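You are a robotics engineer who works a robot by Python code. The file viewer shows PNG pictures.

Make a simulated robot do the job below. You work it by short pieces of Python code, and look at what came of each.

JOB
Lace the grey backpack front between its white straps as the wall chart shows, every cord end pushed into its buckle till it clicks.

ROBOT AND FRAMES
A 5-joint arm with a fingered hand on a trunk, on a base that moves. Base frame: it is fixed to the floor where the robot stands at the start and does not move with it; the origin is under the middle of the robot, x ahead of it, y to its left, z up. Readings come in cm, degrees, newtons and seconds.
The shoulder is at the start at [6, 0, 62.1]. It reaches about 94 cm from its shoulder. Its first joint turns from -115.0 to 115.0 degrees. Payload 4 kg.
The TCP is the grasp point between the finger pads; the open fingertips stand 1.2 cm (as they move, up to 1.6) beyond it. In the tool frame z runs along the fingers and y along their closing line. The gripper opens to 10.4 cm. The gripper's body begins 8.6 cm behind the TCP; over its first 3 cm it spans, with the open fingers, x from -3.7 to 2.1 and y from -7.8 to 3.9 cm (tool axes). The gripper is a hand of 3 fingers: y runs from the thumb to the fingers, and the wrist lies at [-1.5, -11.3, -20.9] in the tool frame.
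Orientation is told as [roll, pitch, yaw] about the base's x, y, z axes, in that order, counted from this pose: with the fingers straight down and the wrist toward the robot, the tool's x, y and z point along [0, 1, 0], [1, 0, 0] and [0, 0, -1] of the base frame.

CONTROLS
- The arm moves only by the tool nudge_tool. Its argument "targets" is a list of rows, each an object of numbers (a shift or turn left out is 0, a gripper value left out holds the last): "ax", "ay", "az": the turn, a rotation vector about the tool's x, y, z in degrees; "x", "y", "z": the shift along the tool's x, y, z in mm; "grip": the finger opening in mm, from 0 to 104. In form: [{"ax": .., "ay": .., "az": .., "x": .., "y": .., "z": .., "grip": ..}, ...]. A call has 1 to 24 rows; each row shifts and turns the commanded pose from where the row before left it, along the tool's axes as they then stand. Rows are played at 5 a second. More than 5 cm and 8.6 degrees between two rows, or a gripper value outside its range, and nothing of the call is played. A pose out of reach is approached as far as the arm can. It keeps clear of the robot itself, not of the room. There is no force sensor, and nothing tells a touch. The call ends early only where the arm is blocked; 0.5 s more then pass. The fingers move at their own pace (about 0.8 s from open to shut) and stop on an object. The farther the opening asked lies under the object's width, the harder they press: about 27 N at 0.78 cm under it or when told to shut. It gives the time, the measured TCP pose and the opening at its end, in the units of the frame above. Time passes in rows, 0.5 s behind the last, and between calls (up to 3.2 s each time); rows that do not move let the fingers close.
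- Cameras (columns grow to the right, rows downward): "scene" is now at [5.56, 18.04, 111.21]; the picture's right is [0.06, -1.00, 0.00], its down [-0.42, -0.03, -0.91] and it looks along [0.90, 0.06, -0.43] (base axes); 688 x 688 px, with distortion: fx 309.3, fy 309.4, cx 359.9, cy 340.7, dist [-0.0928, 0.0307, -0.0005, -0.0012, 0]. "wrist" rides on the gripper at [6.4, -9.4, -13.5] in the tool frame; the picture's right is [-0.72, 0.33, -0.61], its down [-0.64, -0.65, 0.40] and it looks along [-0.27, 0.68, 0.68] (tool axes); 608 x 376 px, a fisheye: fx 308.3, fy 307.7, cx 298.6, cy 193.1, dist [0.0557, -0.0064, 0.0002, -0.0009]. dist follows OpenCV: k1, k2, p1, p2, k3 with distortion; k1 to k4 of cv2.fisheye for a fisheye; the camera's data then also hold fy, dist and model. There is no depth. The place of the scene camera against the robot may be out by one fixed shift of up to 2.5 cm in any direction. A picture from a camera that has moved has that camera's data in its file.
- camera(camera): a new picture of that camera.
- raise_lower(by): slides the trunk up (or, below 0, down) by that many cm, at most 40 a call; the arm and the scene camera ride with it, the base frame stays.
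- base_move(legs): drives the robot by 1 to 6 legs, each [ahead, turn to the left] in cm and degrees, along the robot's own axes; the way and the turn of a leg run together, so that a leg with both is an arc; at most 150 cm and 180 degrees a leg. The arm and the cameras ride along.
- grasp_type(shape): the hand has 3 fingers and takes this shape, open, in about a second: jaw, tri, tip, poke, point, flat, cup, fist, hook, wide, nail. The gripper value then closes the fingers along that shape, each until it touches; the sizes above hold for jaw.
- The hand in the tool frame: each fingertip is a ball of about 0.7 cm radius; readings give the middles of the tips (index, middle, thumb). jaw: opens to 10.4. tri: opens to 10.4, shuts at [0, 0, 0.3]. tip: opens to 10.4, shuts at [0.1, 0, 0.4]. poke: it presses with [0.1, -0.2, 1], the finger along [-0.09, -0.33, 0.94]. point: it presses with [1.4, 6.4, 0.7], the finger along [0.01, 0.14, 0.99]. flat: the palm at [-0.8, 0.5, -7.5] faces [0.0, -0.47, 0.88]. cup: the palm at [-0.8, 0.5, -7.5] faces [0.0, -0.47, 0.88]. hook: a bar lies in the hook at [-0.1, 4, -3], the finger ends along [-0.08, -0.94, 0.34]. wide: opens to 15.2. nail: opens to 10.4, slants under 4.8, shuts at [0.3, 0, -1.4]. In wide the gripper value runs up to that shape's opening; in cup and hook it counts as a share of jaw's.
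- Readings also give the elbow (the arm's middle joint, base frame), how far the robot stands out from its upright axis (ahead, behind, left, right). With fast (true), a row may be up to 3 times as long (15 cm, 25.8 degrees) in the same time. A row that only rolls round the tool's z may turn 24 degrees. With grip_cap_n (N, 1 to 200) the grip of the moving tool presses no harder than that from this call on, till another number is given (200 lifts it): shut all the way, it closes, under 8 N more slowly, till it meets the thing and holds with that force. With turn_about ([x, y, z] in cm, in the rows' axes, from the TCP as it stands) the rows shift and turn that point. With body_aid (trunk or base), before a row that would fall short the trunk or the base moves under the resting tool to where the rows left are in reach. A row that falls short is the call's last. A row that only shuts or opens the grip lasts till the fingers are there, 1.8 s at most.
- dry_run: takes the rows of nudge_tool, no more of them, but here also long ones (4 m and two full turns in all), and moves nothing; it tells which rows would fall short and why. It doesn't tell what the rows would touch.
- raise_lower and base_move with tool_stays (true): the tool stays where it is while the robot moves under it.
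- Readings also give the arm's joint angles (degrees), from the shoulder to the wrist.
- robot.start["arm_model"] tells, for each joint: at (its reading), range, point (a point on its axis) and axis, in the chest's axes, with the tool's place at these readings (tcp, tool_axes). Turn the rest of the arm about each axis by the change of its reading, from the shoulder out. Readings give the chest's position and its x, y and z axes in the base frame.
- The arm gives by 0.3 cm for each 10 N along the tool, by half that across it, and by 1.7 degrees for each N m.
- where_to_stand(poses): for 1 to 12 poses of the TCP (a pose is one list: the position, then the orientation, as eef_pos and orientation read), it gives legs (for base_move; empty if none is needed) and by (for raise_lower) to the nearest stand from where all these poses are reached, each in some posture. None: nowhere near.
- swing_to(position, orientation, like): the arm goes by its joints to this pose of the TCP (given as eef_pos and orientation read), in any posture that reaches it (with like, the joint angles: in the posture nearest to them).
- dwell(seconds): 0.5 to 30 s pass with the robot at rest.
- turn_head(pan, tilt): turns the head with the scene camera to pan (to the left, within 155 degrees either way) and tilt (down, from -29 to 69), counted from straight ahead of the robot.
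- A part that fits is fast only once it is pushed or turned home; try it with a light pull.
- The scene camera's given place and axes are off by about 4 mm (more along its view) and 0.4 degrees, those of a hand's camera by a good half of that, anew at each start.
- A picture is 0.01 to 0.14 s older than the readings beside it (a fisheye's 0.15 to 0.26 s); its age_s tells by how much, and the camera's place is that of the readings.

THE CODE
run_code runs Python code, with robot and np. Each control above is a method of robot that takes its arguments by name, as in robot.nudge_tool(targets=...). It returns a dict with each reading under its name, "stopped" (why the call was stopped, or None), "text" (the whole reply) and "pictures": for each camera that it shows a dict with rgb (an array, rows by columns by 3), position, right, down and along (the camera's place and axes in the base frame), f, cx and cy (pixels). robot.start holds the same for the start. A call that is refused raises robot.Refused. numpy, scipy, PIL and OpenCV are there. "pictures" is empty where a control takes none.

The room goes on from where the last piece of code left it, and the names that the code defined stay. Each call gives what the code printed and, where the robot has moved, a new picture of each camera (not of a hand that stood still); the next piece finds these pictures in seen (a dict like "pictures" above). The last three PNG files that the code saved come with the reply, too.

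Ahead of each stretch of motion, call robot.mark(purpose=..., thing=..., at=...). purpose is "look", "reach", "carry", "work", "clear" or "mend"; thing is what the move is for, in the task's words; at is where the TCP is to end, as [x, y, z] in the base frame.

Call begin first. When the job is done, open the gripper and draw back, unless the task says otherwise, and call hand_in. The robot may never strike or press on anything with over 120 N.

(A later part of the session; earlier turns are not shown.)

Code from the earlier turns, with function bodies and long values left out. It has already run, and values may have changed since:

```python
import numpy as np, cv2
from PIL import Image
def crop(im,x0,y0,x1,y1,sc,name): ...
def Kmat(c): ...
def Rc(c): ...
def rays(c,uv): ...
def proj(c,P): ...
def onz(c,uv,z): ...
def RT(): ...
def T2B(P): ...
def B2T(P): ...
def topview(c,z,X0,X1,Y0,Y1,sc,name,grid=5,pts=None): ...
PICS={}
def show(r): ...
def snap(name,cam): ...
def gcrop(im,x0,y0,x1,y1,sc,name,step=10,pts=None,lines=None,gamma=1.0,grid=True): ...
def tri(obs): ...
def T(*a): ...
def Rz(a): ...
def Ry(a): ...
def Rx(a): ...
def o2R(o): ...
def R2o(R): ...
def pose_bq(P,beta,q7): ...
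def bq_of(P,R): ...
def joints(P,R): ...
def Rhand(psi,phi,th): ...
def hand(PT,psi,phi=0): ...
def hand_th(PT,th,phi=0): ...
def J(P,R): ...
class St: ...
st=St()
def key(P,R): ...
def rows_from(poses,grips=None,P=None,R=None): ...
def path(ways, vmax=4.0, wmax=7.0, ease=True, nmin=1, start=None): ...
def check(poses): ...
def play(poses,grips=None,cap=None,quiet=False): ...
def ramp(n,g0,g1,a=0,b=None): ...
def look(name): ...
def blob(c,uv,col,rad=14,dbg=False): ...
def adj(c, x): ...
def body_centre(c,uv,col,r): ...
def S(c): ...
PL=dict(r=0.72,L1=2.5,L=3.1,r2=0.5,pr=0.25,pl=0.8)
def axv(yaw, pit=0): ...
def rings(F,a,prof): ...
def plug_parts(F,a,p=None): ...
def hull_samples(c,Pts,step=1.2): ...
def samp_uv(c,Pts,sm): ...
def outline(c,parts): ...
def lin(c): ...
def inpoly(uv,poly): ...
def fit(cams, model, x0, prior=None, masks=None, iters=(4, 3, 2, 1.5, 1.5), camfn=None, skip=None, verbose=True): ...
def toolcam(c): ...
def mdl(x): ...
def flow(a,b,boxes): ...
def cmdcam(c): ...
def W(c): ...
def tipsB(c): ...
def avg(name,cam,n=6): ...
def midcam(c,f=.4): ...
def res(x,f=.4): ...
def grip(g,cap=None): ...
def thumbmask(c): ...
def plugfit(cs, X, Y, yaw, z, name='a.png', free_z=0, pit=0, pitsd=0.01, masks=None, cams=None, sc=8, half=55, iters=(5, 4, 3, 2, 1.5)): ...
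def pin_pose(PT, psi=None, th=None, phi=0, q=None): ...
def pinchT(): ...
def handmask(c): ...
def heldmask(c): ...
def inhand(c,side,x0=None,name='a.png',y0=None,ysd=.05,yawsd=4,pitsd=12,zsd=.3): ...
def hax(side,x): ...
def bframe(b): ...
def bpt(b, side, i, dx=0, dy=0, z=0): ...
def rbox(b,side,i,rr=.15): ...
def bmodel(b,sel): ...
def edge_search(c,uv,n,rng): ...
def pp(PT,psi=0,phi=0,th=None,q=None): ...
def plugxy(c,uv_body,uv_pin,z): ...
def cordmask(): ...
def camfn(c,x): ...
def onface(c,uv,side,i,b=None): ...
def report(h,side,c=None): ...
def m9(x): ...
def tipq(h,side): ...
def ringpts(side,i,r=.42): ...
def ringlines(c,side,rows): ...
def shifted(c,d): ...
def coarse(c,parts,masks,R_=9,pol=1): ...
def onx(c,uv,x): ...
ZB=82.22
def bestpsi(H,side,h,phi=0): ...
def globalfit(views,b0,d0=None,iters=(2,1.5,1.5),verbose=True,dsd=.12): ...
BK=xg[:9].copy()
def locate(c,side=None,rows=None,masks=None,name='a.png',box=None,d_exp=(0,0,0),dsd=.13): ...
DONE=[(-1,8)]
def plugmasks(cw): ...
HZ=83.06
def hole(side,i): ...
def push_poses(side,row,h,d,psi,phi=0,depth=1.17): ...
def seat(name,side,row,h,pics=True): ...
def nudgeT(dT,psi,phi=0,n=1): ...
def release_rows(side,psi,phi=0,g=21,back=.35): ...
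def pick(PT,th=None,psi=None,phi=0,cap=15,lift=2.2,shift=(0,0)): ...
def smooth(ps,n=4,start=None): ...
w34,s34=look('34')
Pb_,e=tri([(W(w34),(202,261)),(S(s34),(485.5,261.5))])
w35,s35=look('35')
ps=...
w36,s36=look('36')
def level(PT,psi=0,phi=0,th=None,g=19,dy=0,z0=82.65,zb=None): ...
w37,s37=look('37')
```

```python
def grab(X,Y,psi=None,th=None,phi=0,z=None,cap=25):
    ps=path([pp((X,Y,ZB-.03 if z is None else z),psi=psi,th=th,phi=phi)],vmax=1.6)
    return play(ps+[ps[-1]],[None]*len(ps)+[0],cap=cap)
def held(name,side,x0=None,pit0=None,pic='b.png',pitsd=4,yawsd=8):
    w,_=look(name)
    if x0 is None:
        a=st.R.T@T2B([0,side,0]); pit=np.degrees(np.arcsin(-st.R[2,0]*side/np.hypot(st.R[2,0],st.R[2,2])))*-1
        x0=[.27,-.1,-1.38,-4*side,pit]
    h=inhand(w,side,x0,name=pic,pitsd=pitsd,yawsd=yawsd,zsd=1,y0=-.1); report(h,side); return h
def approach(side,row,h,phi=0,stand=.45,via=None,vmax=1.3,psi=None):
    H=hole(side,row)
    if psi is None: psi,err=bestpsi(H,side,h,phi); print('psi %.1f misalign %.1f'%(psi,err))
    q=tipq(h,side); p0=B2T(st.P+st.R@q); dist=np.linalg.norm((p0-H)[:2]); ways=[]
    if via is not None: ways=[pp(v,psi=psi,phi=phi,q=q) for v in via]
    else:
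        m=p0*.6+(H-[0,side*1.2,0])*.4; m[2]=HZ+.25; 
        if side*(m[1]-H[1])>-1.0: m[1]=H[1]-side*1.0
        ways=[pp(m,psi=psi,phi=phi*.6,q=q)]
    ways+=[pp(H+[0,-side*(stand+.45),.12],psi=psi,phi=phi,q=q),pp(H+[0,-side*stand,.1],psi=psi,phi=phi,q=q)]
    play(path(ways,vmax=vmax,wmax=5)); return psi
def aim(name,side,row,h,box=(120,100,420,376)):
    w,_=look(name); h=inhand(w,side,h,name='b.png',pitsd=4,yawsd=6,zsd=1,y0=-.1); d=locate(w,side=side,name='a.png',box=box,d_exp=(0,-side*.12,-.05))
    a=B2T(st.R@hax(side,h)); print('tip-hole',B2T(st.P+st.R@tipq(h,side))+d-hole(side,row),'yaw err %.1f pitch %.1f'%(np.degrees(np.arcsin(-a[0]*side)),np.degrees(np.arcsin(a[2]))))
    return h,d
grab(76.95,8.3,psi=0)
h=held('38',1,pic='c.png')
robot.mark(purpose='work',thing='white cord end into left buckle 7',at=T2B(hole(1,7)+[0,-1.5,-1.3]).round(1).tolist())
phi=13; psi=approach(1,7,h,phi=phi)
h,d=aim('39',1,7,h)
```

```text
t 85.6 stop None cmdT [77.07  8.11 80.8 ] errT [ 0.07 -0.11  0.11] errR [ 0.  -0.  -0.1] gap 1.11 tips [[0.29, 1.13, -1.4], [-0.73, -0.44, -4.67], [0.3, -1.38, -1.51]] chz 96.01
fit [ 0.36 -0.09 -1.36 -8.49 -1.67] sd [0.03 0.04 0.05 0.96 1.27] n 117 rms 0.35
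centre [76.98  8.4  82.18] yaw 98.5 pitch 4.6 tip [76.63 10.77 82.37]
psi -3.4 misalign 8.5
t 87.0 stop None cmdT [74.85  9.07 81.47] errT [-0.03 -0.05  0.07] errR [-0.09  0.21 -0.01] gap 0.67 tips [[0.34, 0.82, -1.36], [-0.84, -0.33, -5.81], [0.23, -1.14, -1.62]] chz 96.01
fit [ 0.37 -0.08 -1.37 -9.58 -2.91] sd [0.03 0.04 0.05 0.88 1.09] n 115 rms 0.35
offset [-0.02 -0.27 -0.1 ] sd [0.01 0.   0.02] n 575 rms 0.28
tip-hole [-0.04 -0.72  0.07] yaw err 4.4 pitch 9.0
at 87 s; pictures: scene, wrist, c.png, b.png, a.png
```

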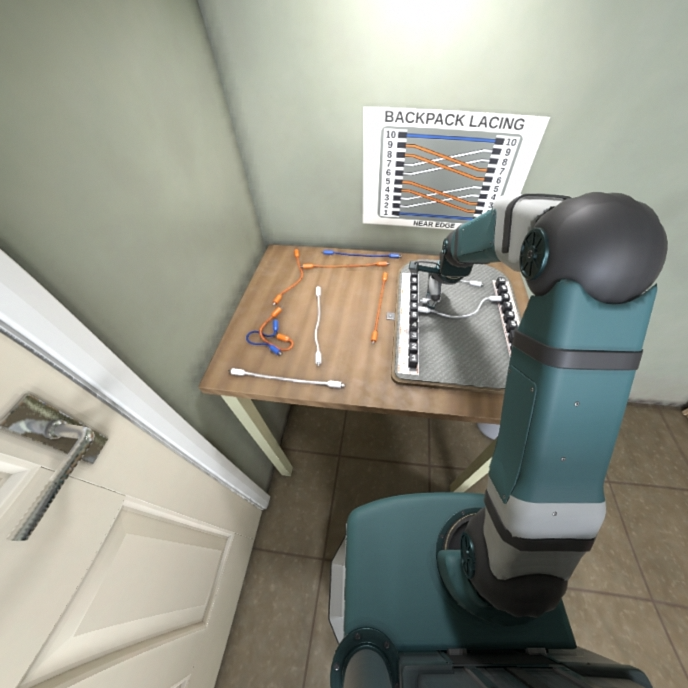

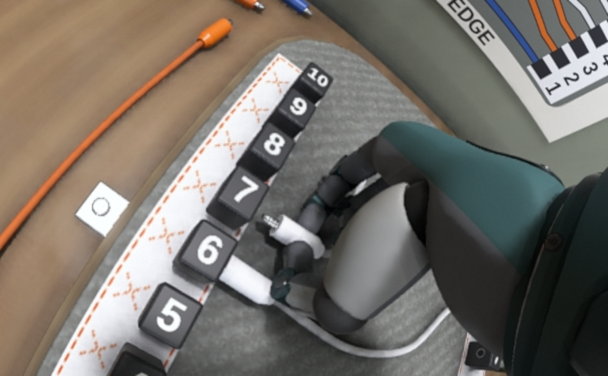

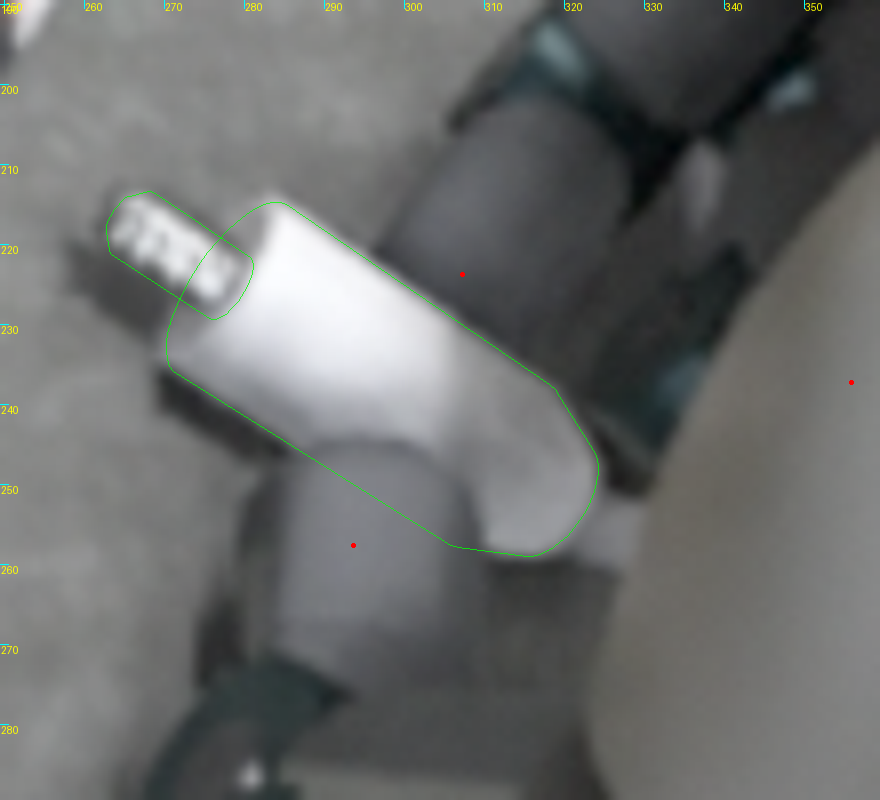

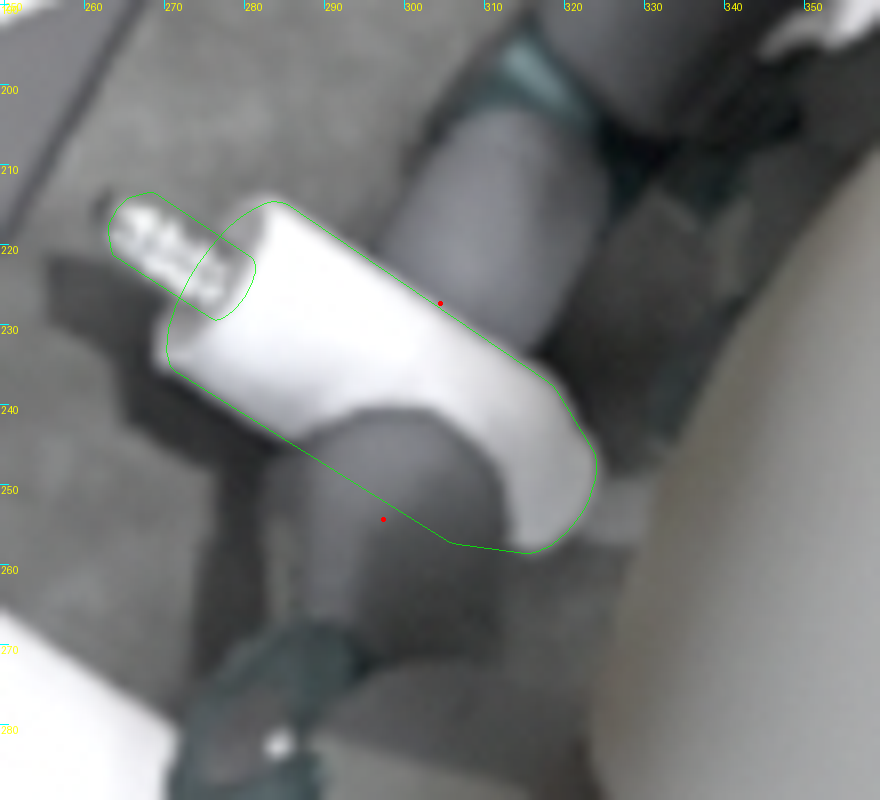

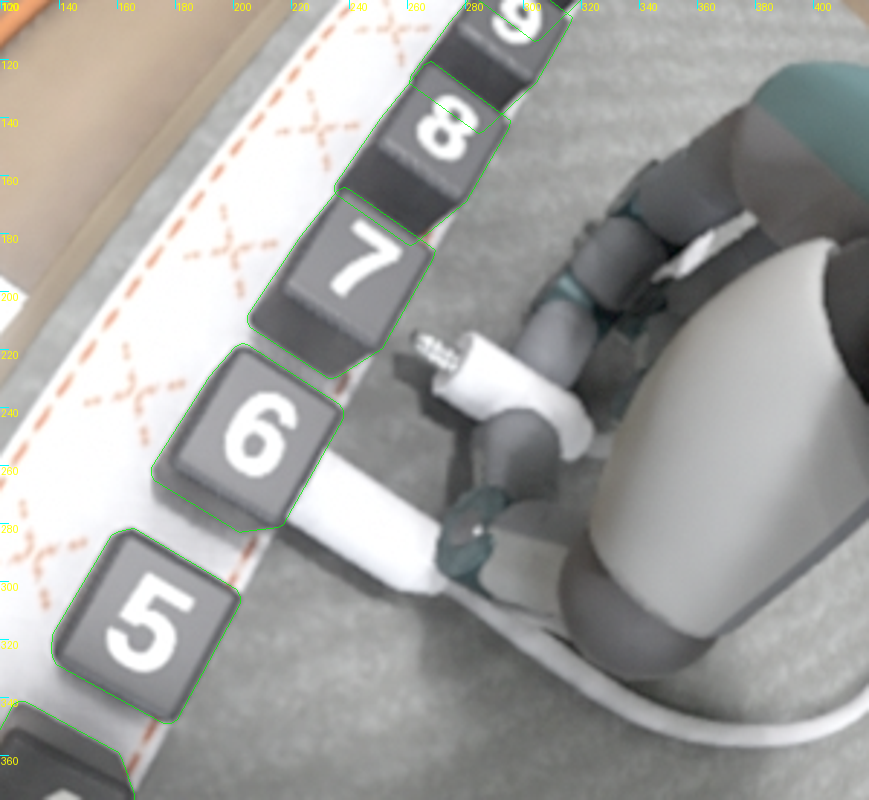

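```python
def flatpit(side,R=None):
    R=st.R if R is None else R; return np.degrees(np.arctan(-side*R[2,0]/R[2,2]))
print(flatpit(1,w38['Rc']) if 'w38' in globals() else flatpit(1,PICS['w38']['Rc']))
pit0=flatpit(1,PICS['w38']['Rc'])
h=inhand(PICS['w39'],1,[.33,-.1,-1.37,-5,pit0-1],name='c.png',pitsd=.8,yawsd=6,zsd=1,y0=-.1); report(h,1)
print('tip-hole',B2T(st.P+st.R@tipq(h,1))+d-hole(1,7))
def push_poses(side,row,h,d,psi,phi=0,depth=1.55):
    H=hole(side,row); q=tipq(h,side); ax_=bframe(BK)@[0,side,0]
    a=B2T(st.R@hax(side,h)); lat=a-ax_*(a@ax_); lat=lat*(PL['L']/2+PL['pl'])
    dd=np.array([d[0],0,d[2]])
    ys=[-.25,.05,.35,.65,.95,(.95+depth)/2,depth]; fs=[0,0,0,.3,.6,.8,.9]
    return [pp(H+ax_*y-dd+lat*f,psi=psi,phi=phi,q=q) for y,f in zip(ys,fs)]
r=play(push_poses(1,7,h,d,psi,phi),cap=25)
h2,d2,gap=seat('40',1,7,h-[.25,0,0,0,0])
```

```text
2.9966154436432135
fit [ 0.44 -0.11 -1.38 -5.56  2.4 ] sd [0.02 0.04 0.04 0.71 0.72] n 120 rms 0.25
centre [75.09  9.4  82.87] yaw 91.6 pitch 3.0 tip [75.02 11.8  83.  ]
tip-hole [ 0.06 -0.62 -0.16]
t 88.6 stop None cmdT [74.72 11.   81.7 ] errT [-0.08 -0.36  0.12] errR [ 0.21  0.09 -0.48] gap 0.67 tips [[0.31, 0.93, -1.4], [-0.8, -0.27, -5.88], [-0.07, -1.16, -1.62]] chz 96.04
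fit [ 0.25 -0.14 -1.47 -2.16  9.8 ] sd [0.03 0.04 0.05 2.18 2.74] n 126 rms 0.29
offset [ 0.03 -0.41 -0.04] sd [0.01 0.01 0.02] n 564 rms 0.34
SEAT face-hole [ 0.03  0.03 -0.03] gap to buckle -0.03 yaw err -0.3 pitch -4.0
at 89 s; pictures: scene, wrist, c.png, b.png, a.png
```

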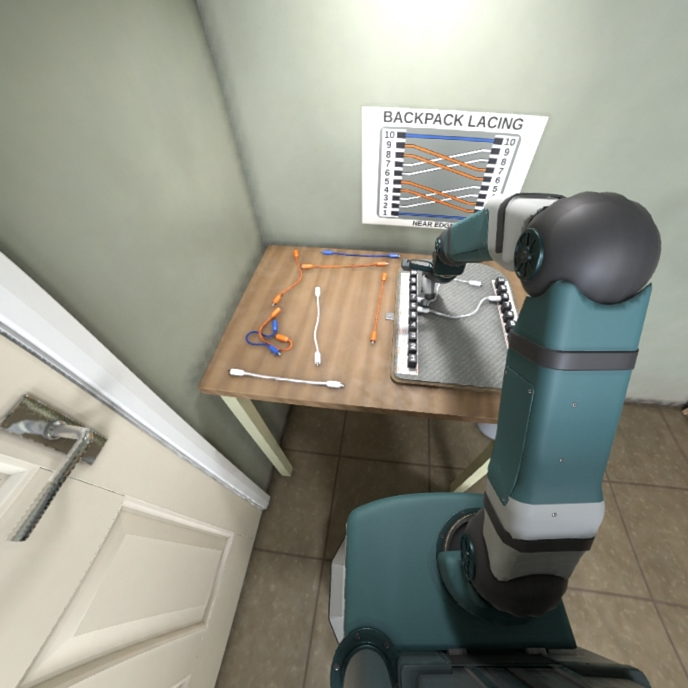

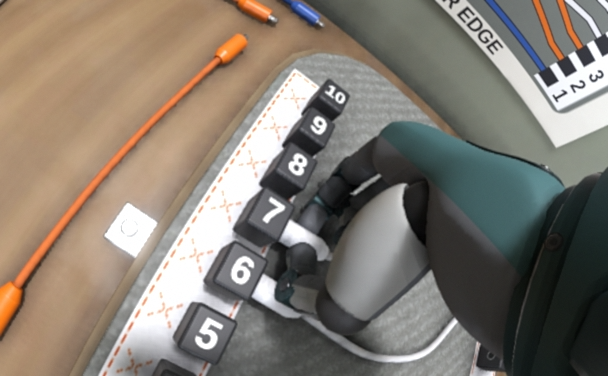

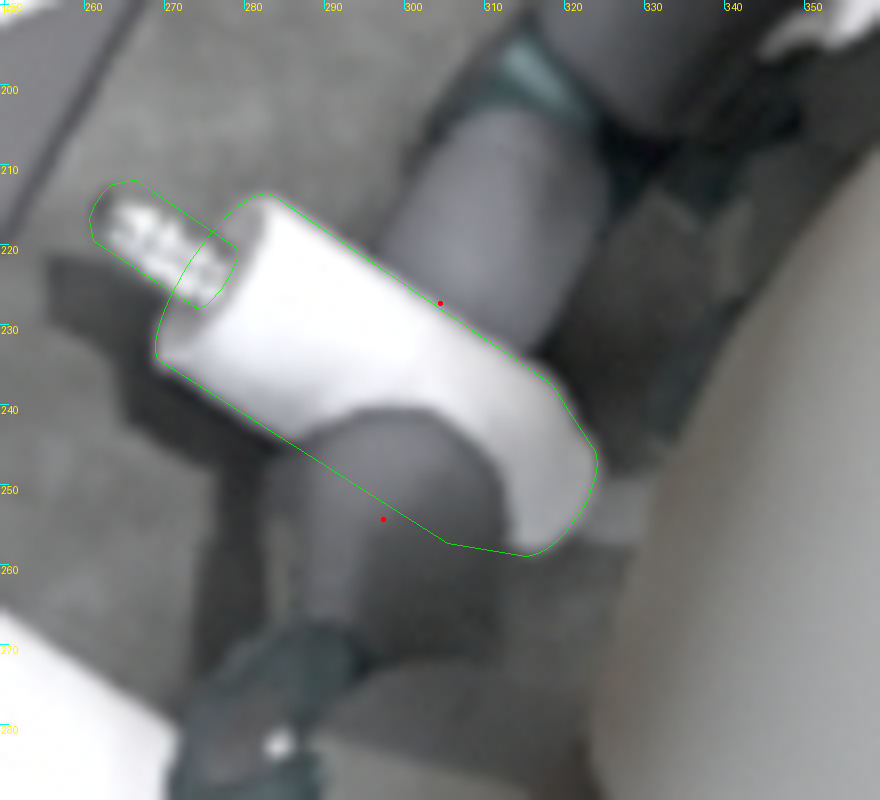

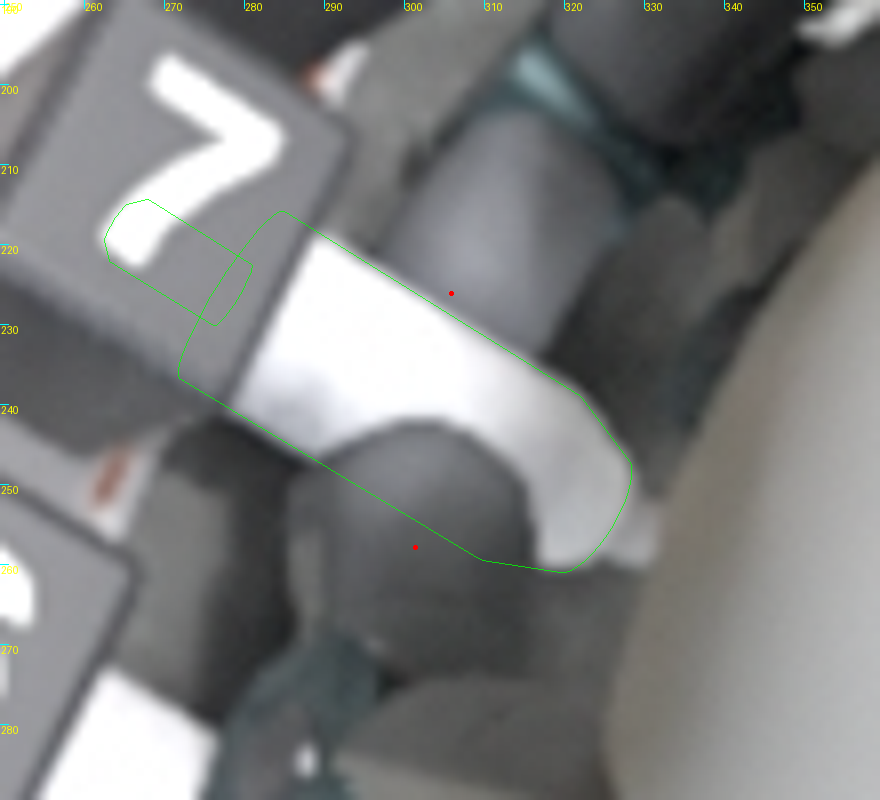

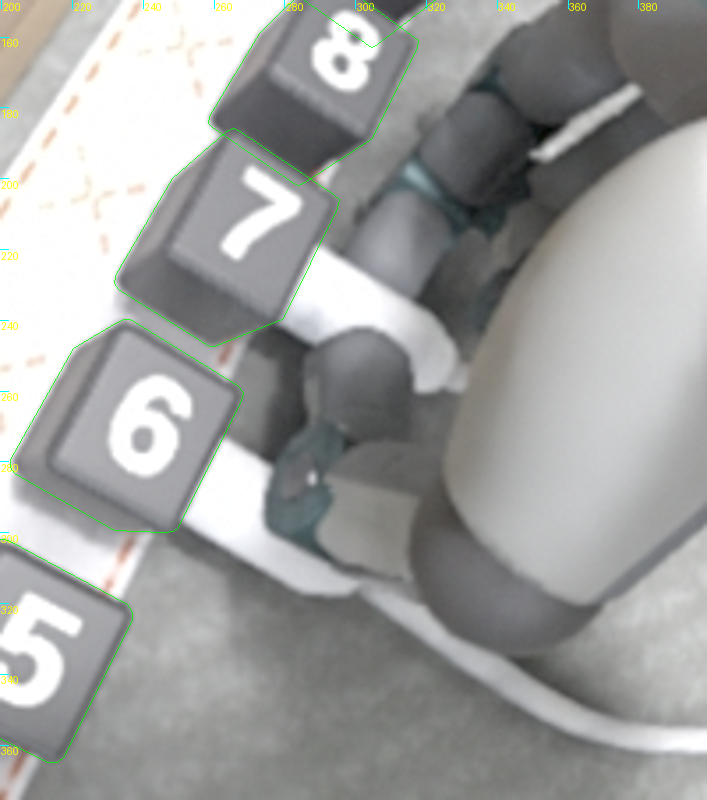

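```python
def pull(name,side,row,h2,psi,phi,dist=1.05,pics=False):
    play(nudgeT([0,-side*dist,0],psi,phi,n=3),cap=5)
    return seat(name,side,row,h2+[.25*side,0,0,0,0],pics=pics)
h3,d3,gap=pull('41',1,7,h2,psi,phi)
gcrop(PICS['s41']['rgb'],440,255,520,315,12,'c.png',grid=False)
pf=plugfit([PICS['s41']],85.3,-3.8,-100,82.17,name='a.png',half=25,sc=16,iters=(2,1.5,1))
```

```text
t 89.7 stop None cmdT [74.72  9.93 81.7 ] errT [-0.03  0.14  0.11] errR [ 0.06  0.1  -0.04] gap 0.76 tips [[0.36, 0.87, -1.4], [-0.8, -0.27, -5.88], [0.42, -1.32, -1.47]] chz 96.02
fit [ 0.32 -0.09 -1.19 -7.1  -2.8 ] sd [0.03 0.04 0.05 0.87 1.11] n 116 rms 0.27
offset [-0.01  0.32 -0.01] sd [0.01 0.   0.02] n 569 rms 0.23
SEAT face-hole [-0.08 -0.21  0.06] gap to buckle 0.21 yaw err 1.9 pitch 8.8
fit [ 84.56  -4.14 -97.27  82.17  -0.  ] sd [0.09 0.1  5.06 0.   0.01] n 31 rms 0.22
at 90 s; pictures: scene, wrist, c.png, a.png
```

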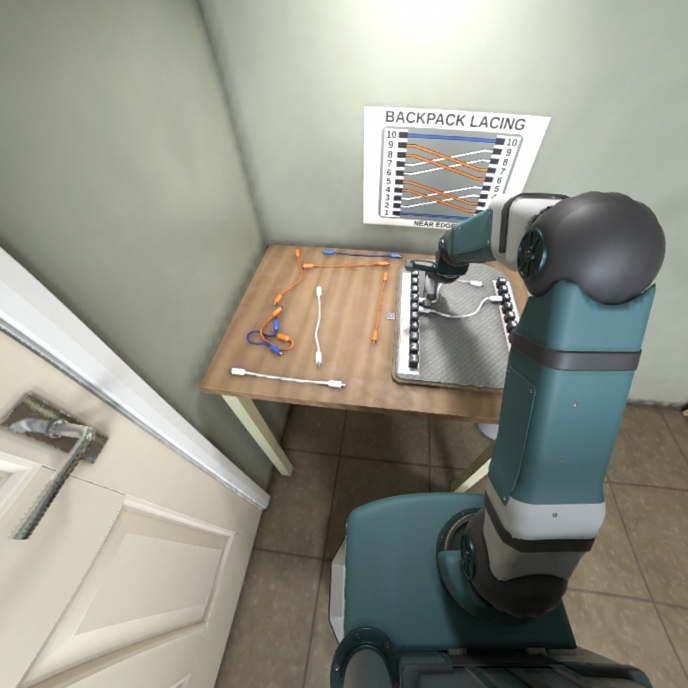

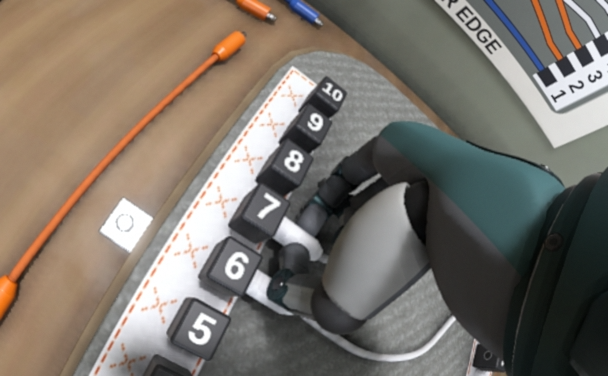

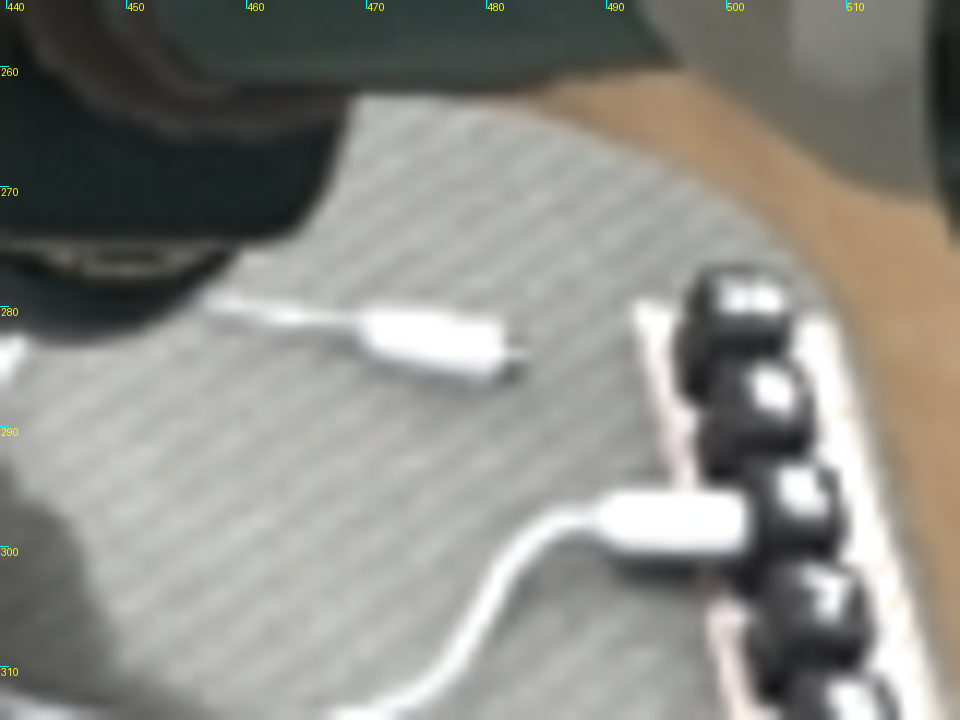

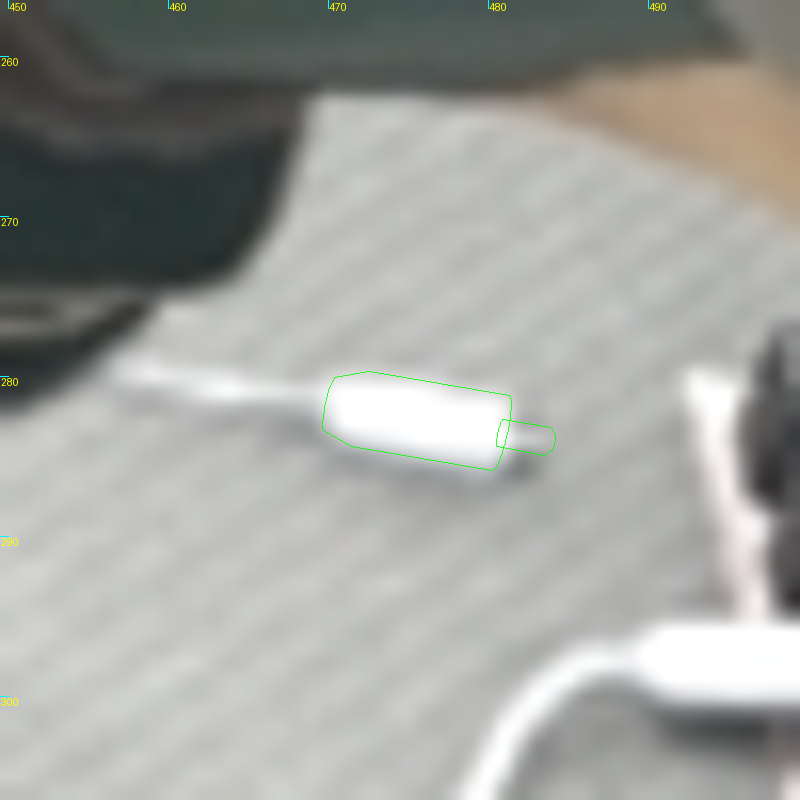

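```python
def seatgap(c,d,side,row,held_=True,name=None,verbose=False):
    cs=shifted(W(c),d); ax_=T2B(bframe(BK)@[0,side,0])
    m=lambda x:plug_parts(T2B(hole(side,row)+[x[1],0,x[2]])-ax_*x[0],ax_)[:1]
    mk=(heldmask(c) if held_ else handmask(c))
    if side>0: 
        o=np.array(outline(cs,[rbox(BK,side,row)])[0]); cen=o.mean(0); mk=mk+[cen+(o-cen)*1.08]
    xx=fit([cs],m,[0,0,0.],prior=lambda x:[x[1]/.05,x[2]/.05],masks=[mk],iters=(4,3,2,1.5),verbose=verbose)
    if name:
        u,v=proj(cs,T2B(hole(side,row)-[0,side*1.5,0]))[0].astype(int); gcrop(c['rgb'],max(u-50,0),max(v-40,0),min(u+50,608),min(v+40,376),8,name,grid=False,lines=outline(cs,m(xx)),gamma=.7)
    return xx
for nm,sd_,rw in (('w24',-1,8),('w25',-1,8),('w29',1,6),('w30',1,6),('w31',1,6),('w40',1,7),('w41',1,7)):
    c=PICS[nm]; d_=locate(c,side=sd_,name=None,dsd=.2); print(nm,seatgap(c,d_,sd_,rw,name='a.png' if nm=='w41' else None))
c=PICS['w41']; print('L6',seatgap(c,d_,1,6,held_=False))
```

```text
offset [0.07 0.02 0.12] sd [0.03 0.07 0.07] n 130 rms 0.19
w24 [0.01 0.01 0.02]
offset [-0.01 -0.34  0.18] sd [0.03 0.07 0.08] n 126 rms 0.28
w25 [ 0.03 -0.07 -0.03]
offset [ 0.13 -0.23 -0.08] sd [0.01 0.01 0.03] n 493 rms 0.30
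w29 [0.3  0.04 0.03]
offset [ 0.17 -0.32 -0.03] sd [0.02 0.01 0.04] n 493 rms 0.43
w30 [0.02 0.04 0.03]
offset [0.03 0.29 0.04] sd [0.01 0.01 0.02] n 501 rms 0.27
w31 [ 0.12 -0.08 -0.06]
offset [ 0.03 -0.41 -0.04] sd [0.01 0.01 0.02] n 564 rms 0.34
w40 [0.03 0.04 0.02]
offset [-0.01  0.32 -0.01] sd [0.01 0.   0.02] n 569 rms 0.23
w41 [ 0.06 -0.08 -0.05]
L6 [ 0.19 -0.1  -0.01]
at 90 s; pictures: a.png
```

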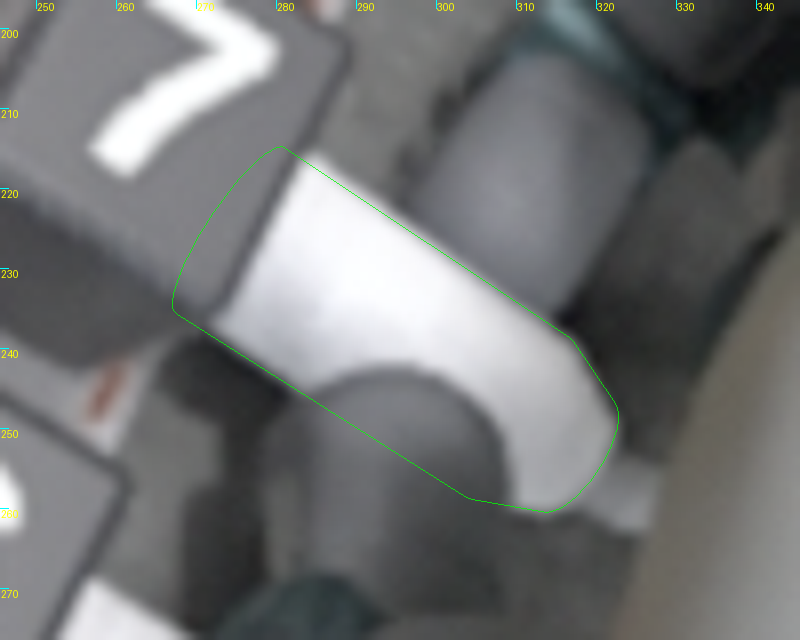

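```python
for nm in ('w36','w37'):
    c=PICS[nm]; d_=locate(c,side=1,name=None); print(nm,'L6',seatgap(c,d_,1,6,held_=False,name='c.png'))
DONE.append((1,7))
robot.mark(purpose='reach',thing='second white cord, right end',at=T2B((84.6,-4.1,80.9)).round(1).tolist())
ps,gs,p0=release_rows(1,psi,phi,g=19)
p2=path([pp(p0+[0,-.4,2.3],psi=psi,phi=phi),pp((80,2,87),phi=5),pp((84.6,-4.1,85.3),th=-6)],vmax=3.2,start=ps[-1])
r=play(ps+p2,gs+ramp(len(p2),19,25,1,3),cap=25)
w,_=look('42'); pf=plugfit([w],pf[0],pf[1],pf[2],82.17,name='a.png')
d_=locate(w,name='b.png',box=(0,0,480,376))
```

```text
offset [ 0.08  0.06 -0.02] sd [0.01 0.   0.02] n 502 rms 0.38
w36 L6 [ 0.09 -0.11 -0.03]
offset [0.07 0.02 0.03] sd [0.01 0.   0.02] n 528 rms 0.31
w37 L6 [ 0.07 -0.12 -0.03]
t 92.3 stop None cmdT [84.73 -4.5  83.95] errT [-0.04 -0.02  0.21] errR [ 0.1   0.   -0.12] gap 2.51 tips [[0.25, 2.0, -1.34], [-0.86, -0.31, -4.65], [0.16, -1.92, -1.52]] chz 96.02
fit [ 84.64  -4.39 -96.81  82.17  -0.  ] sd [0.01 0.02 0.64 0.   0.01] n 82 rms 0.22
offset [-0.15  0.25  0.08] sd [0.01 0.01 0.01] n 276 rms 0.28
at 92 s; pictures: scene, wrist, c.png, a.png, b.png
```

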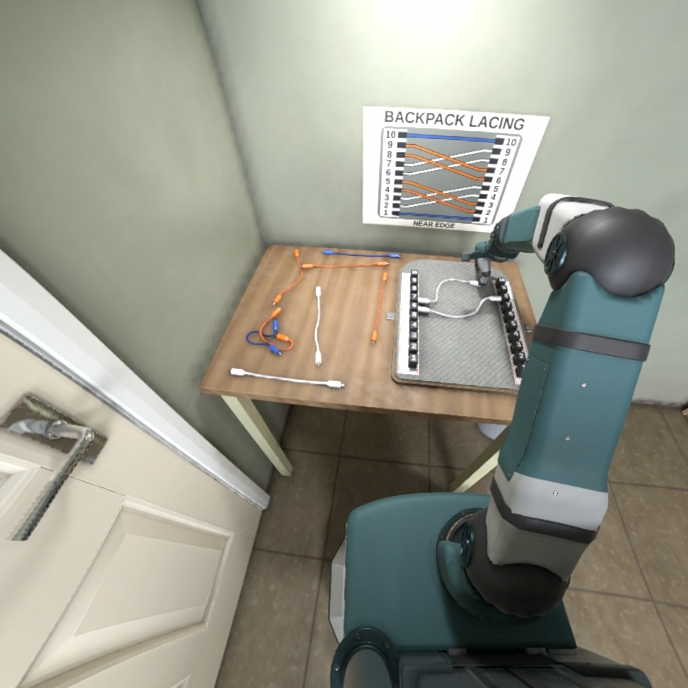

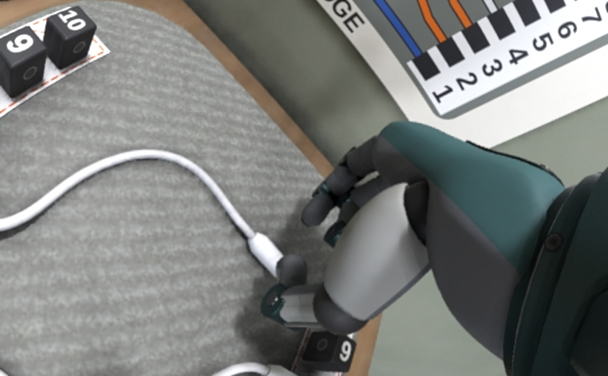

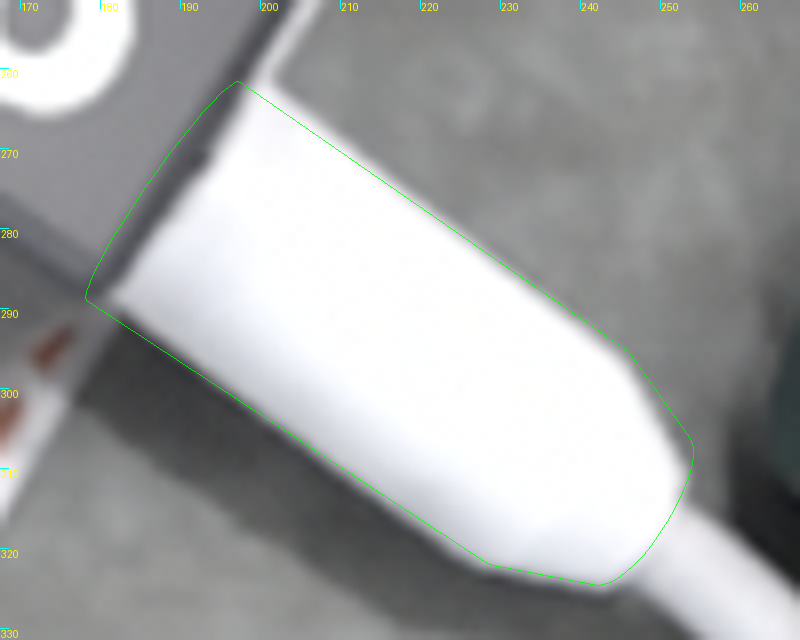

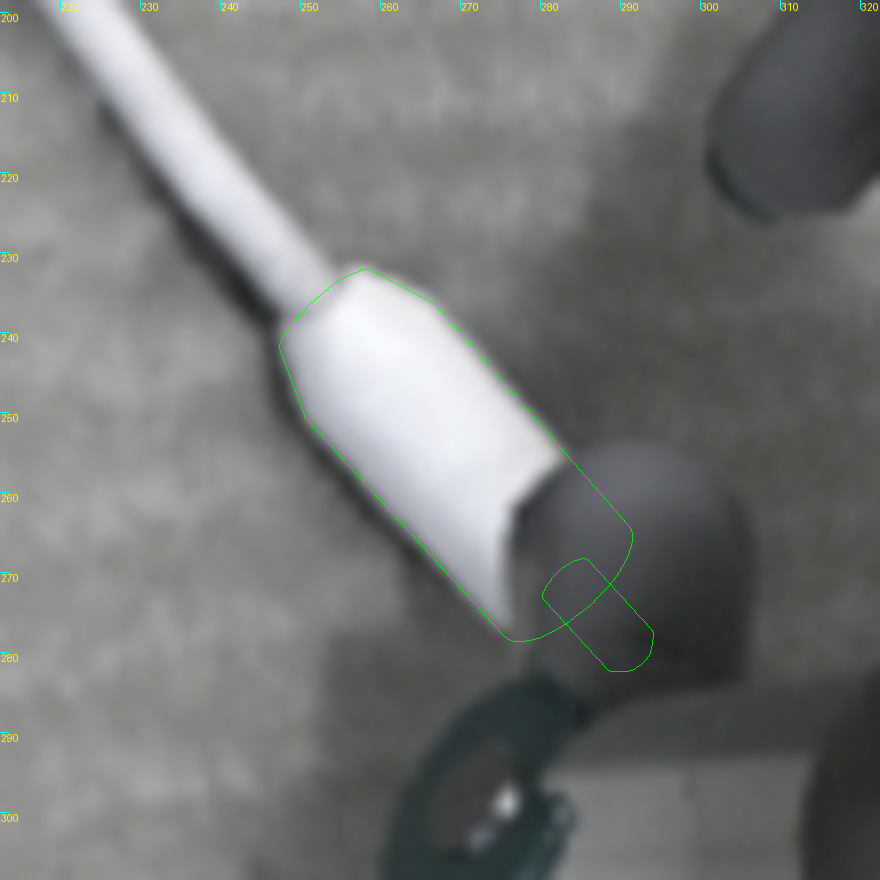

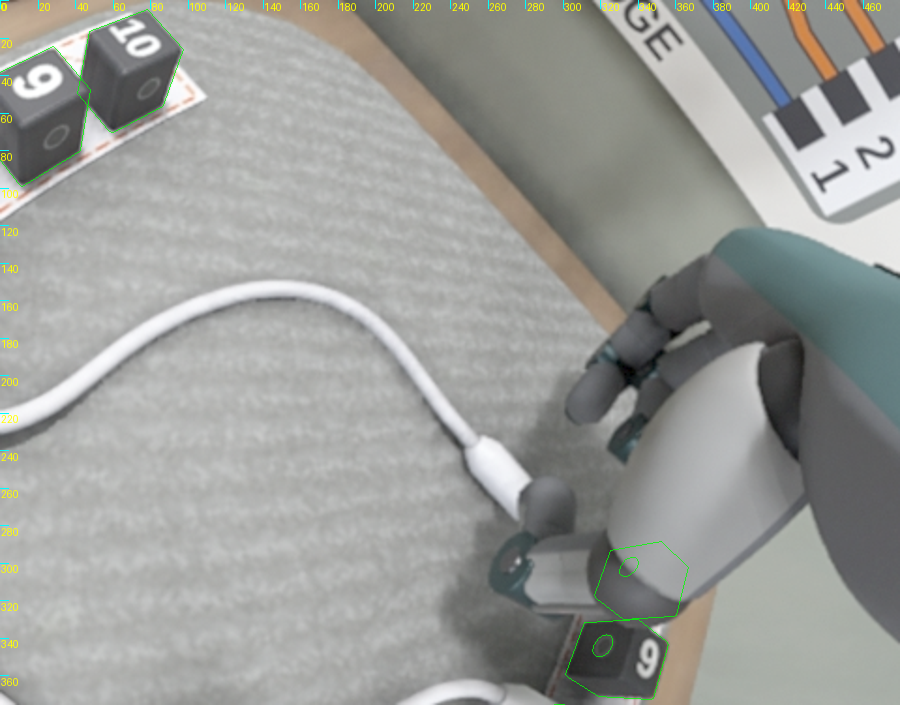

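```python
def hole(side,i): return bpt(BK,side,i,dx=.05 if side<0 else -.01,z=HZ)
def held(name,side,pic='c.png',pitsd=1.0,yawsd=7,pit=None,yaw=None):
    w,_=look(name); st.pit=flatpit(side) if pit is None else pit
    h=inhand(w,side,[.27,-.1,-1.38,-4*side if yaw is None else yaw,st.pit],name=pic,pitsd=pitsd,yawsd=yawsd,zsd=1,y0=-.1); report(h,side); return h
def aim(name,side,row,h,box=(150,120,420,376),pitsd=1.2):
    w,_=look(name); x0=h.copy(); x0[4]=st.pit-1
    h=inhand(w,side,x0,name='b.png',pitsd=pitsd,yawsd=6,zsd=1,y0=-.1); d=locate(w,side=side,name='a.png',box=box,d_exp=(0,-side*.15,-.08))
    a=B2T(st.R@hax(side,h)); print('tip-hole',B2T(st.P+st.R@tipq(h,side))+d-hole(side,row),'yaw err %.1f pitch %.1f'%(np.degrees(np.arcsin(-a[0]*side)),np.degrees(np.arcsin(a[2]))))
    return h,d
grab(84.6,-4.35,th=-4.5)
h=held('43',-1)
robot.mark(purpose='work',thing='white cord end into right buckle 9',at=T2B(hole(-1,9)+[0,1.5,-1.3]).round(1).tolist())
phi=13; psi=approach(-1,9,h,phi=phi)
h,d=aim('44',-1,9,h)
```

```text
t 94.9 stop None cmdT [84.71 -4.72 80.83] errT [-0.06  0.02  0.22] errR [ 0.1  -0.   -0.13] gap 0.8 tips [[0.26, 0.92, -1.42], [-0.86, -0.3, -5.23], [0.2, -1.12, -1.71]] chz 96.02
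fit [ 0.61 -0.08 -1.53  5.98  4.77] sd [0.03 0.04 0.05 0.79 0.85] n 101 rms 0.25
centre [84.65 -3.99 82.31] yaw -85.2 pitch -0.3 tip [84.85 -6.38 82.3 ]
psi -4.1 misalign 3.0
t 96.6 stop None cmdT [81.06 -7.78 81.81] errT [-0.01  0.02 -0.03] errR [ 0.06 -0.   -0.17] gap 0.72 tips [[0.26, 0.92, -1.42], [-0.97, -0.19, -5.89], [0.21, -1.19, -1.59]] chz 96.02
fit [ 0.57 -0.07 -1.44  3.52  3.71] sd [0.03 0.04 0.05 0.88 0.99] n 103 rms 0.29
offset [-0.02  0.04 -0.04] sd [0.01 0.05 0.07] n 131 rms 0.25
tip-hole [-0.13  0.43  0.04] yaw err -0.8 pitch -1.3
at 97 s; pictures: scene, wrist, c.png, b.png, a.png
```

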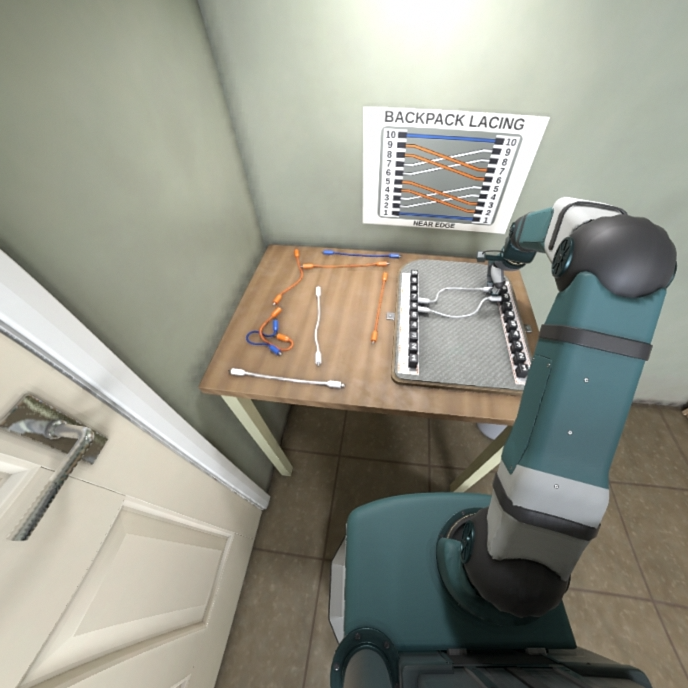

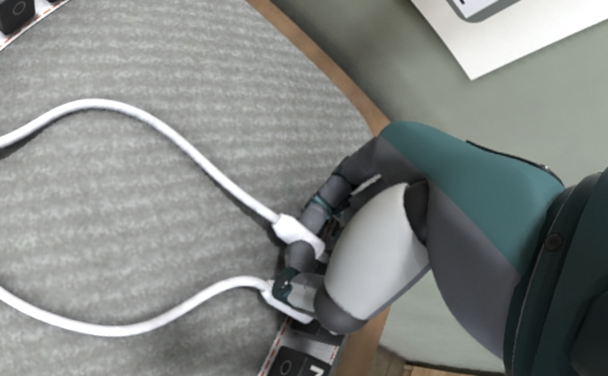

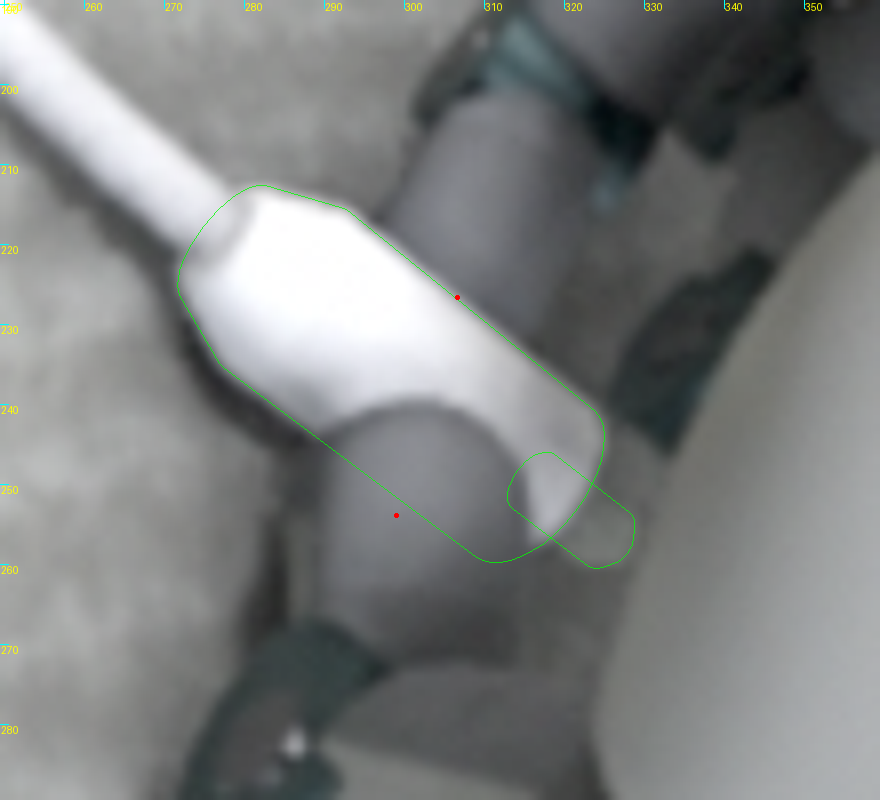

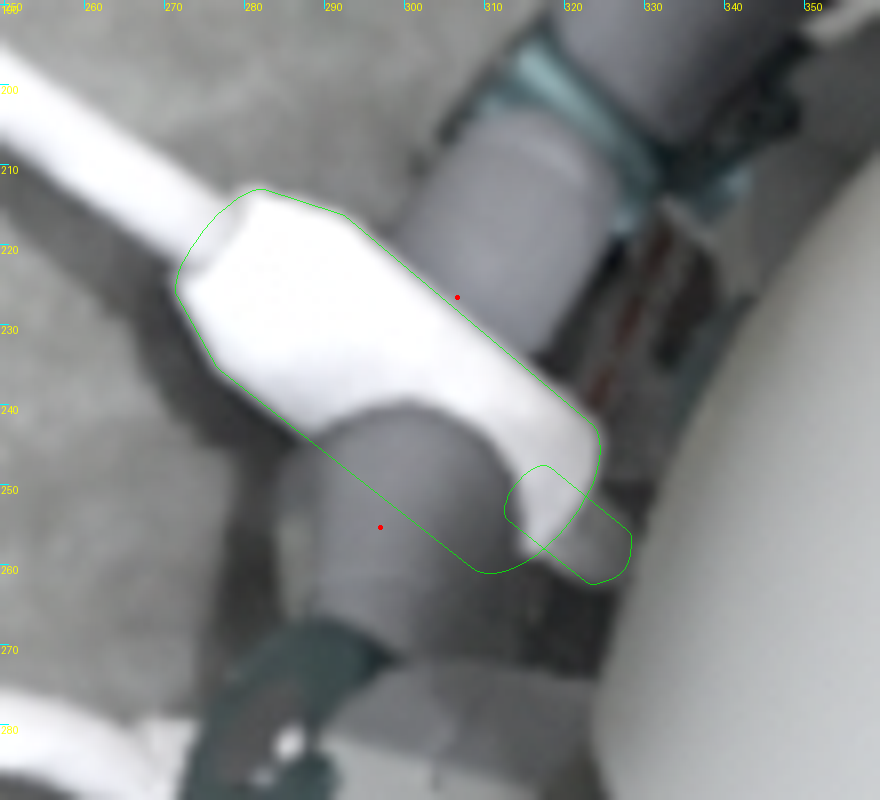

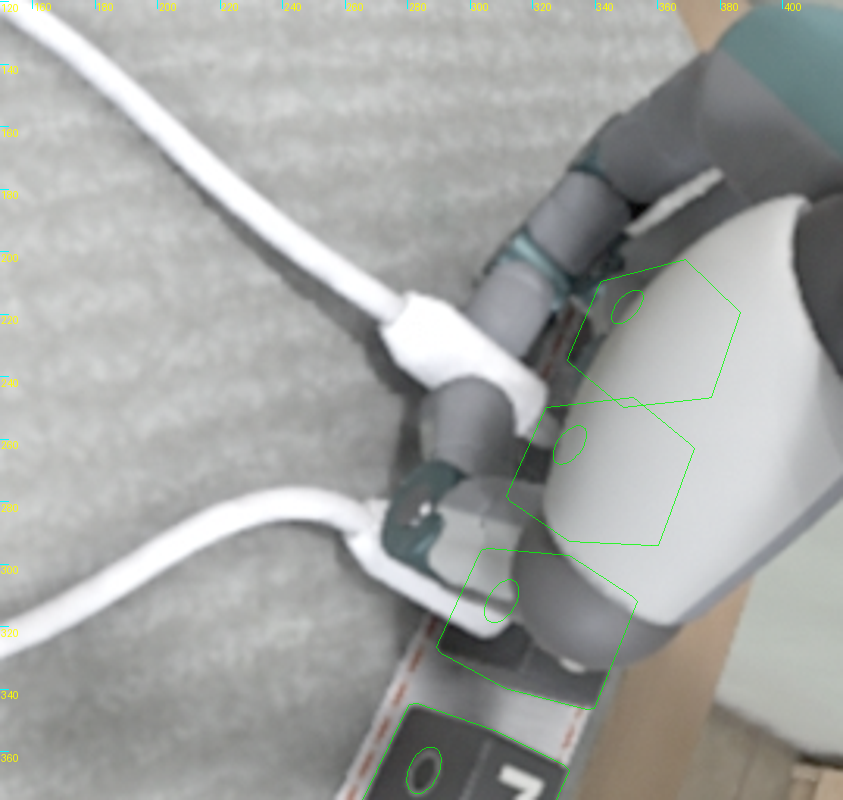

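```python
def insert(name,side,row,h,d,psi,phi,depth=1.55):
    play(push_poses(side,row,h,d,psi,phi,depth),cap=25)
    w,_=look(name+'a'); d2=locate(w,side=side,name=None,dsd=.2,d_exp=(0,-side*.3,0)); g=seatgap(w,d2,side,row,name='a.png'); print('pushed: gap',g)
    if abs(g[0])>.14 or abs(g[1])>.2: print('NOT SEATED?'); return False
    play(nudgeT([0,-side*(depth-.5),0],psi,phi,n=3),cap=5)
    w,_=look(name+'b'); d3=locate(w,side=side,name=None,dsd=.2,d_exp=(0,side*.3,0)); g=seatgap(w,d3,side,row,name='b.png'); print('pulled: gap',g,'hand held back by %.2f'%(d3[1]*side))
    return abs(g[0])<.18
ok=insert('45',-1,9,h,d,psi,phi,depth=1.45); print(ok)
```

```text
t 98.3 stop None cmdT [81.14 -9.65 81.7 ] errT [-0.03  1.04  0.31] errR [-1.31 -0.33  2.74] gap 0.73 tips [[0.26, 0.92, -1.42], [-1.07, -0.31, -6.05], [0.28, -1.12, -1.64]] chz 96.06
offset [ 0.07  0.59 -0.14] sd [0.02 0.07 0.1 ] n 132 rms 0.48
pushed: gap [ 0.22  0.07 -0.01]
NOT SEATED?
False
at 98 s; pictures: scene, wrist, a.png
```

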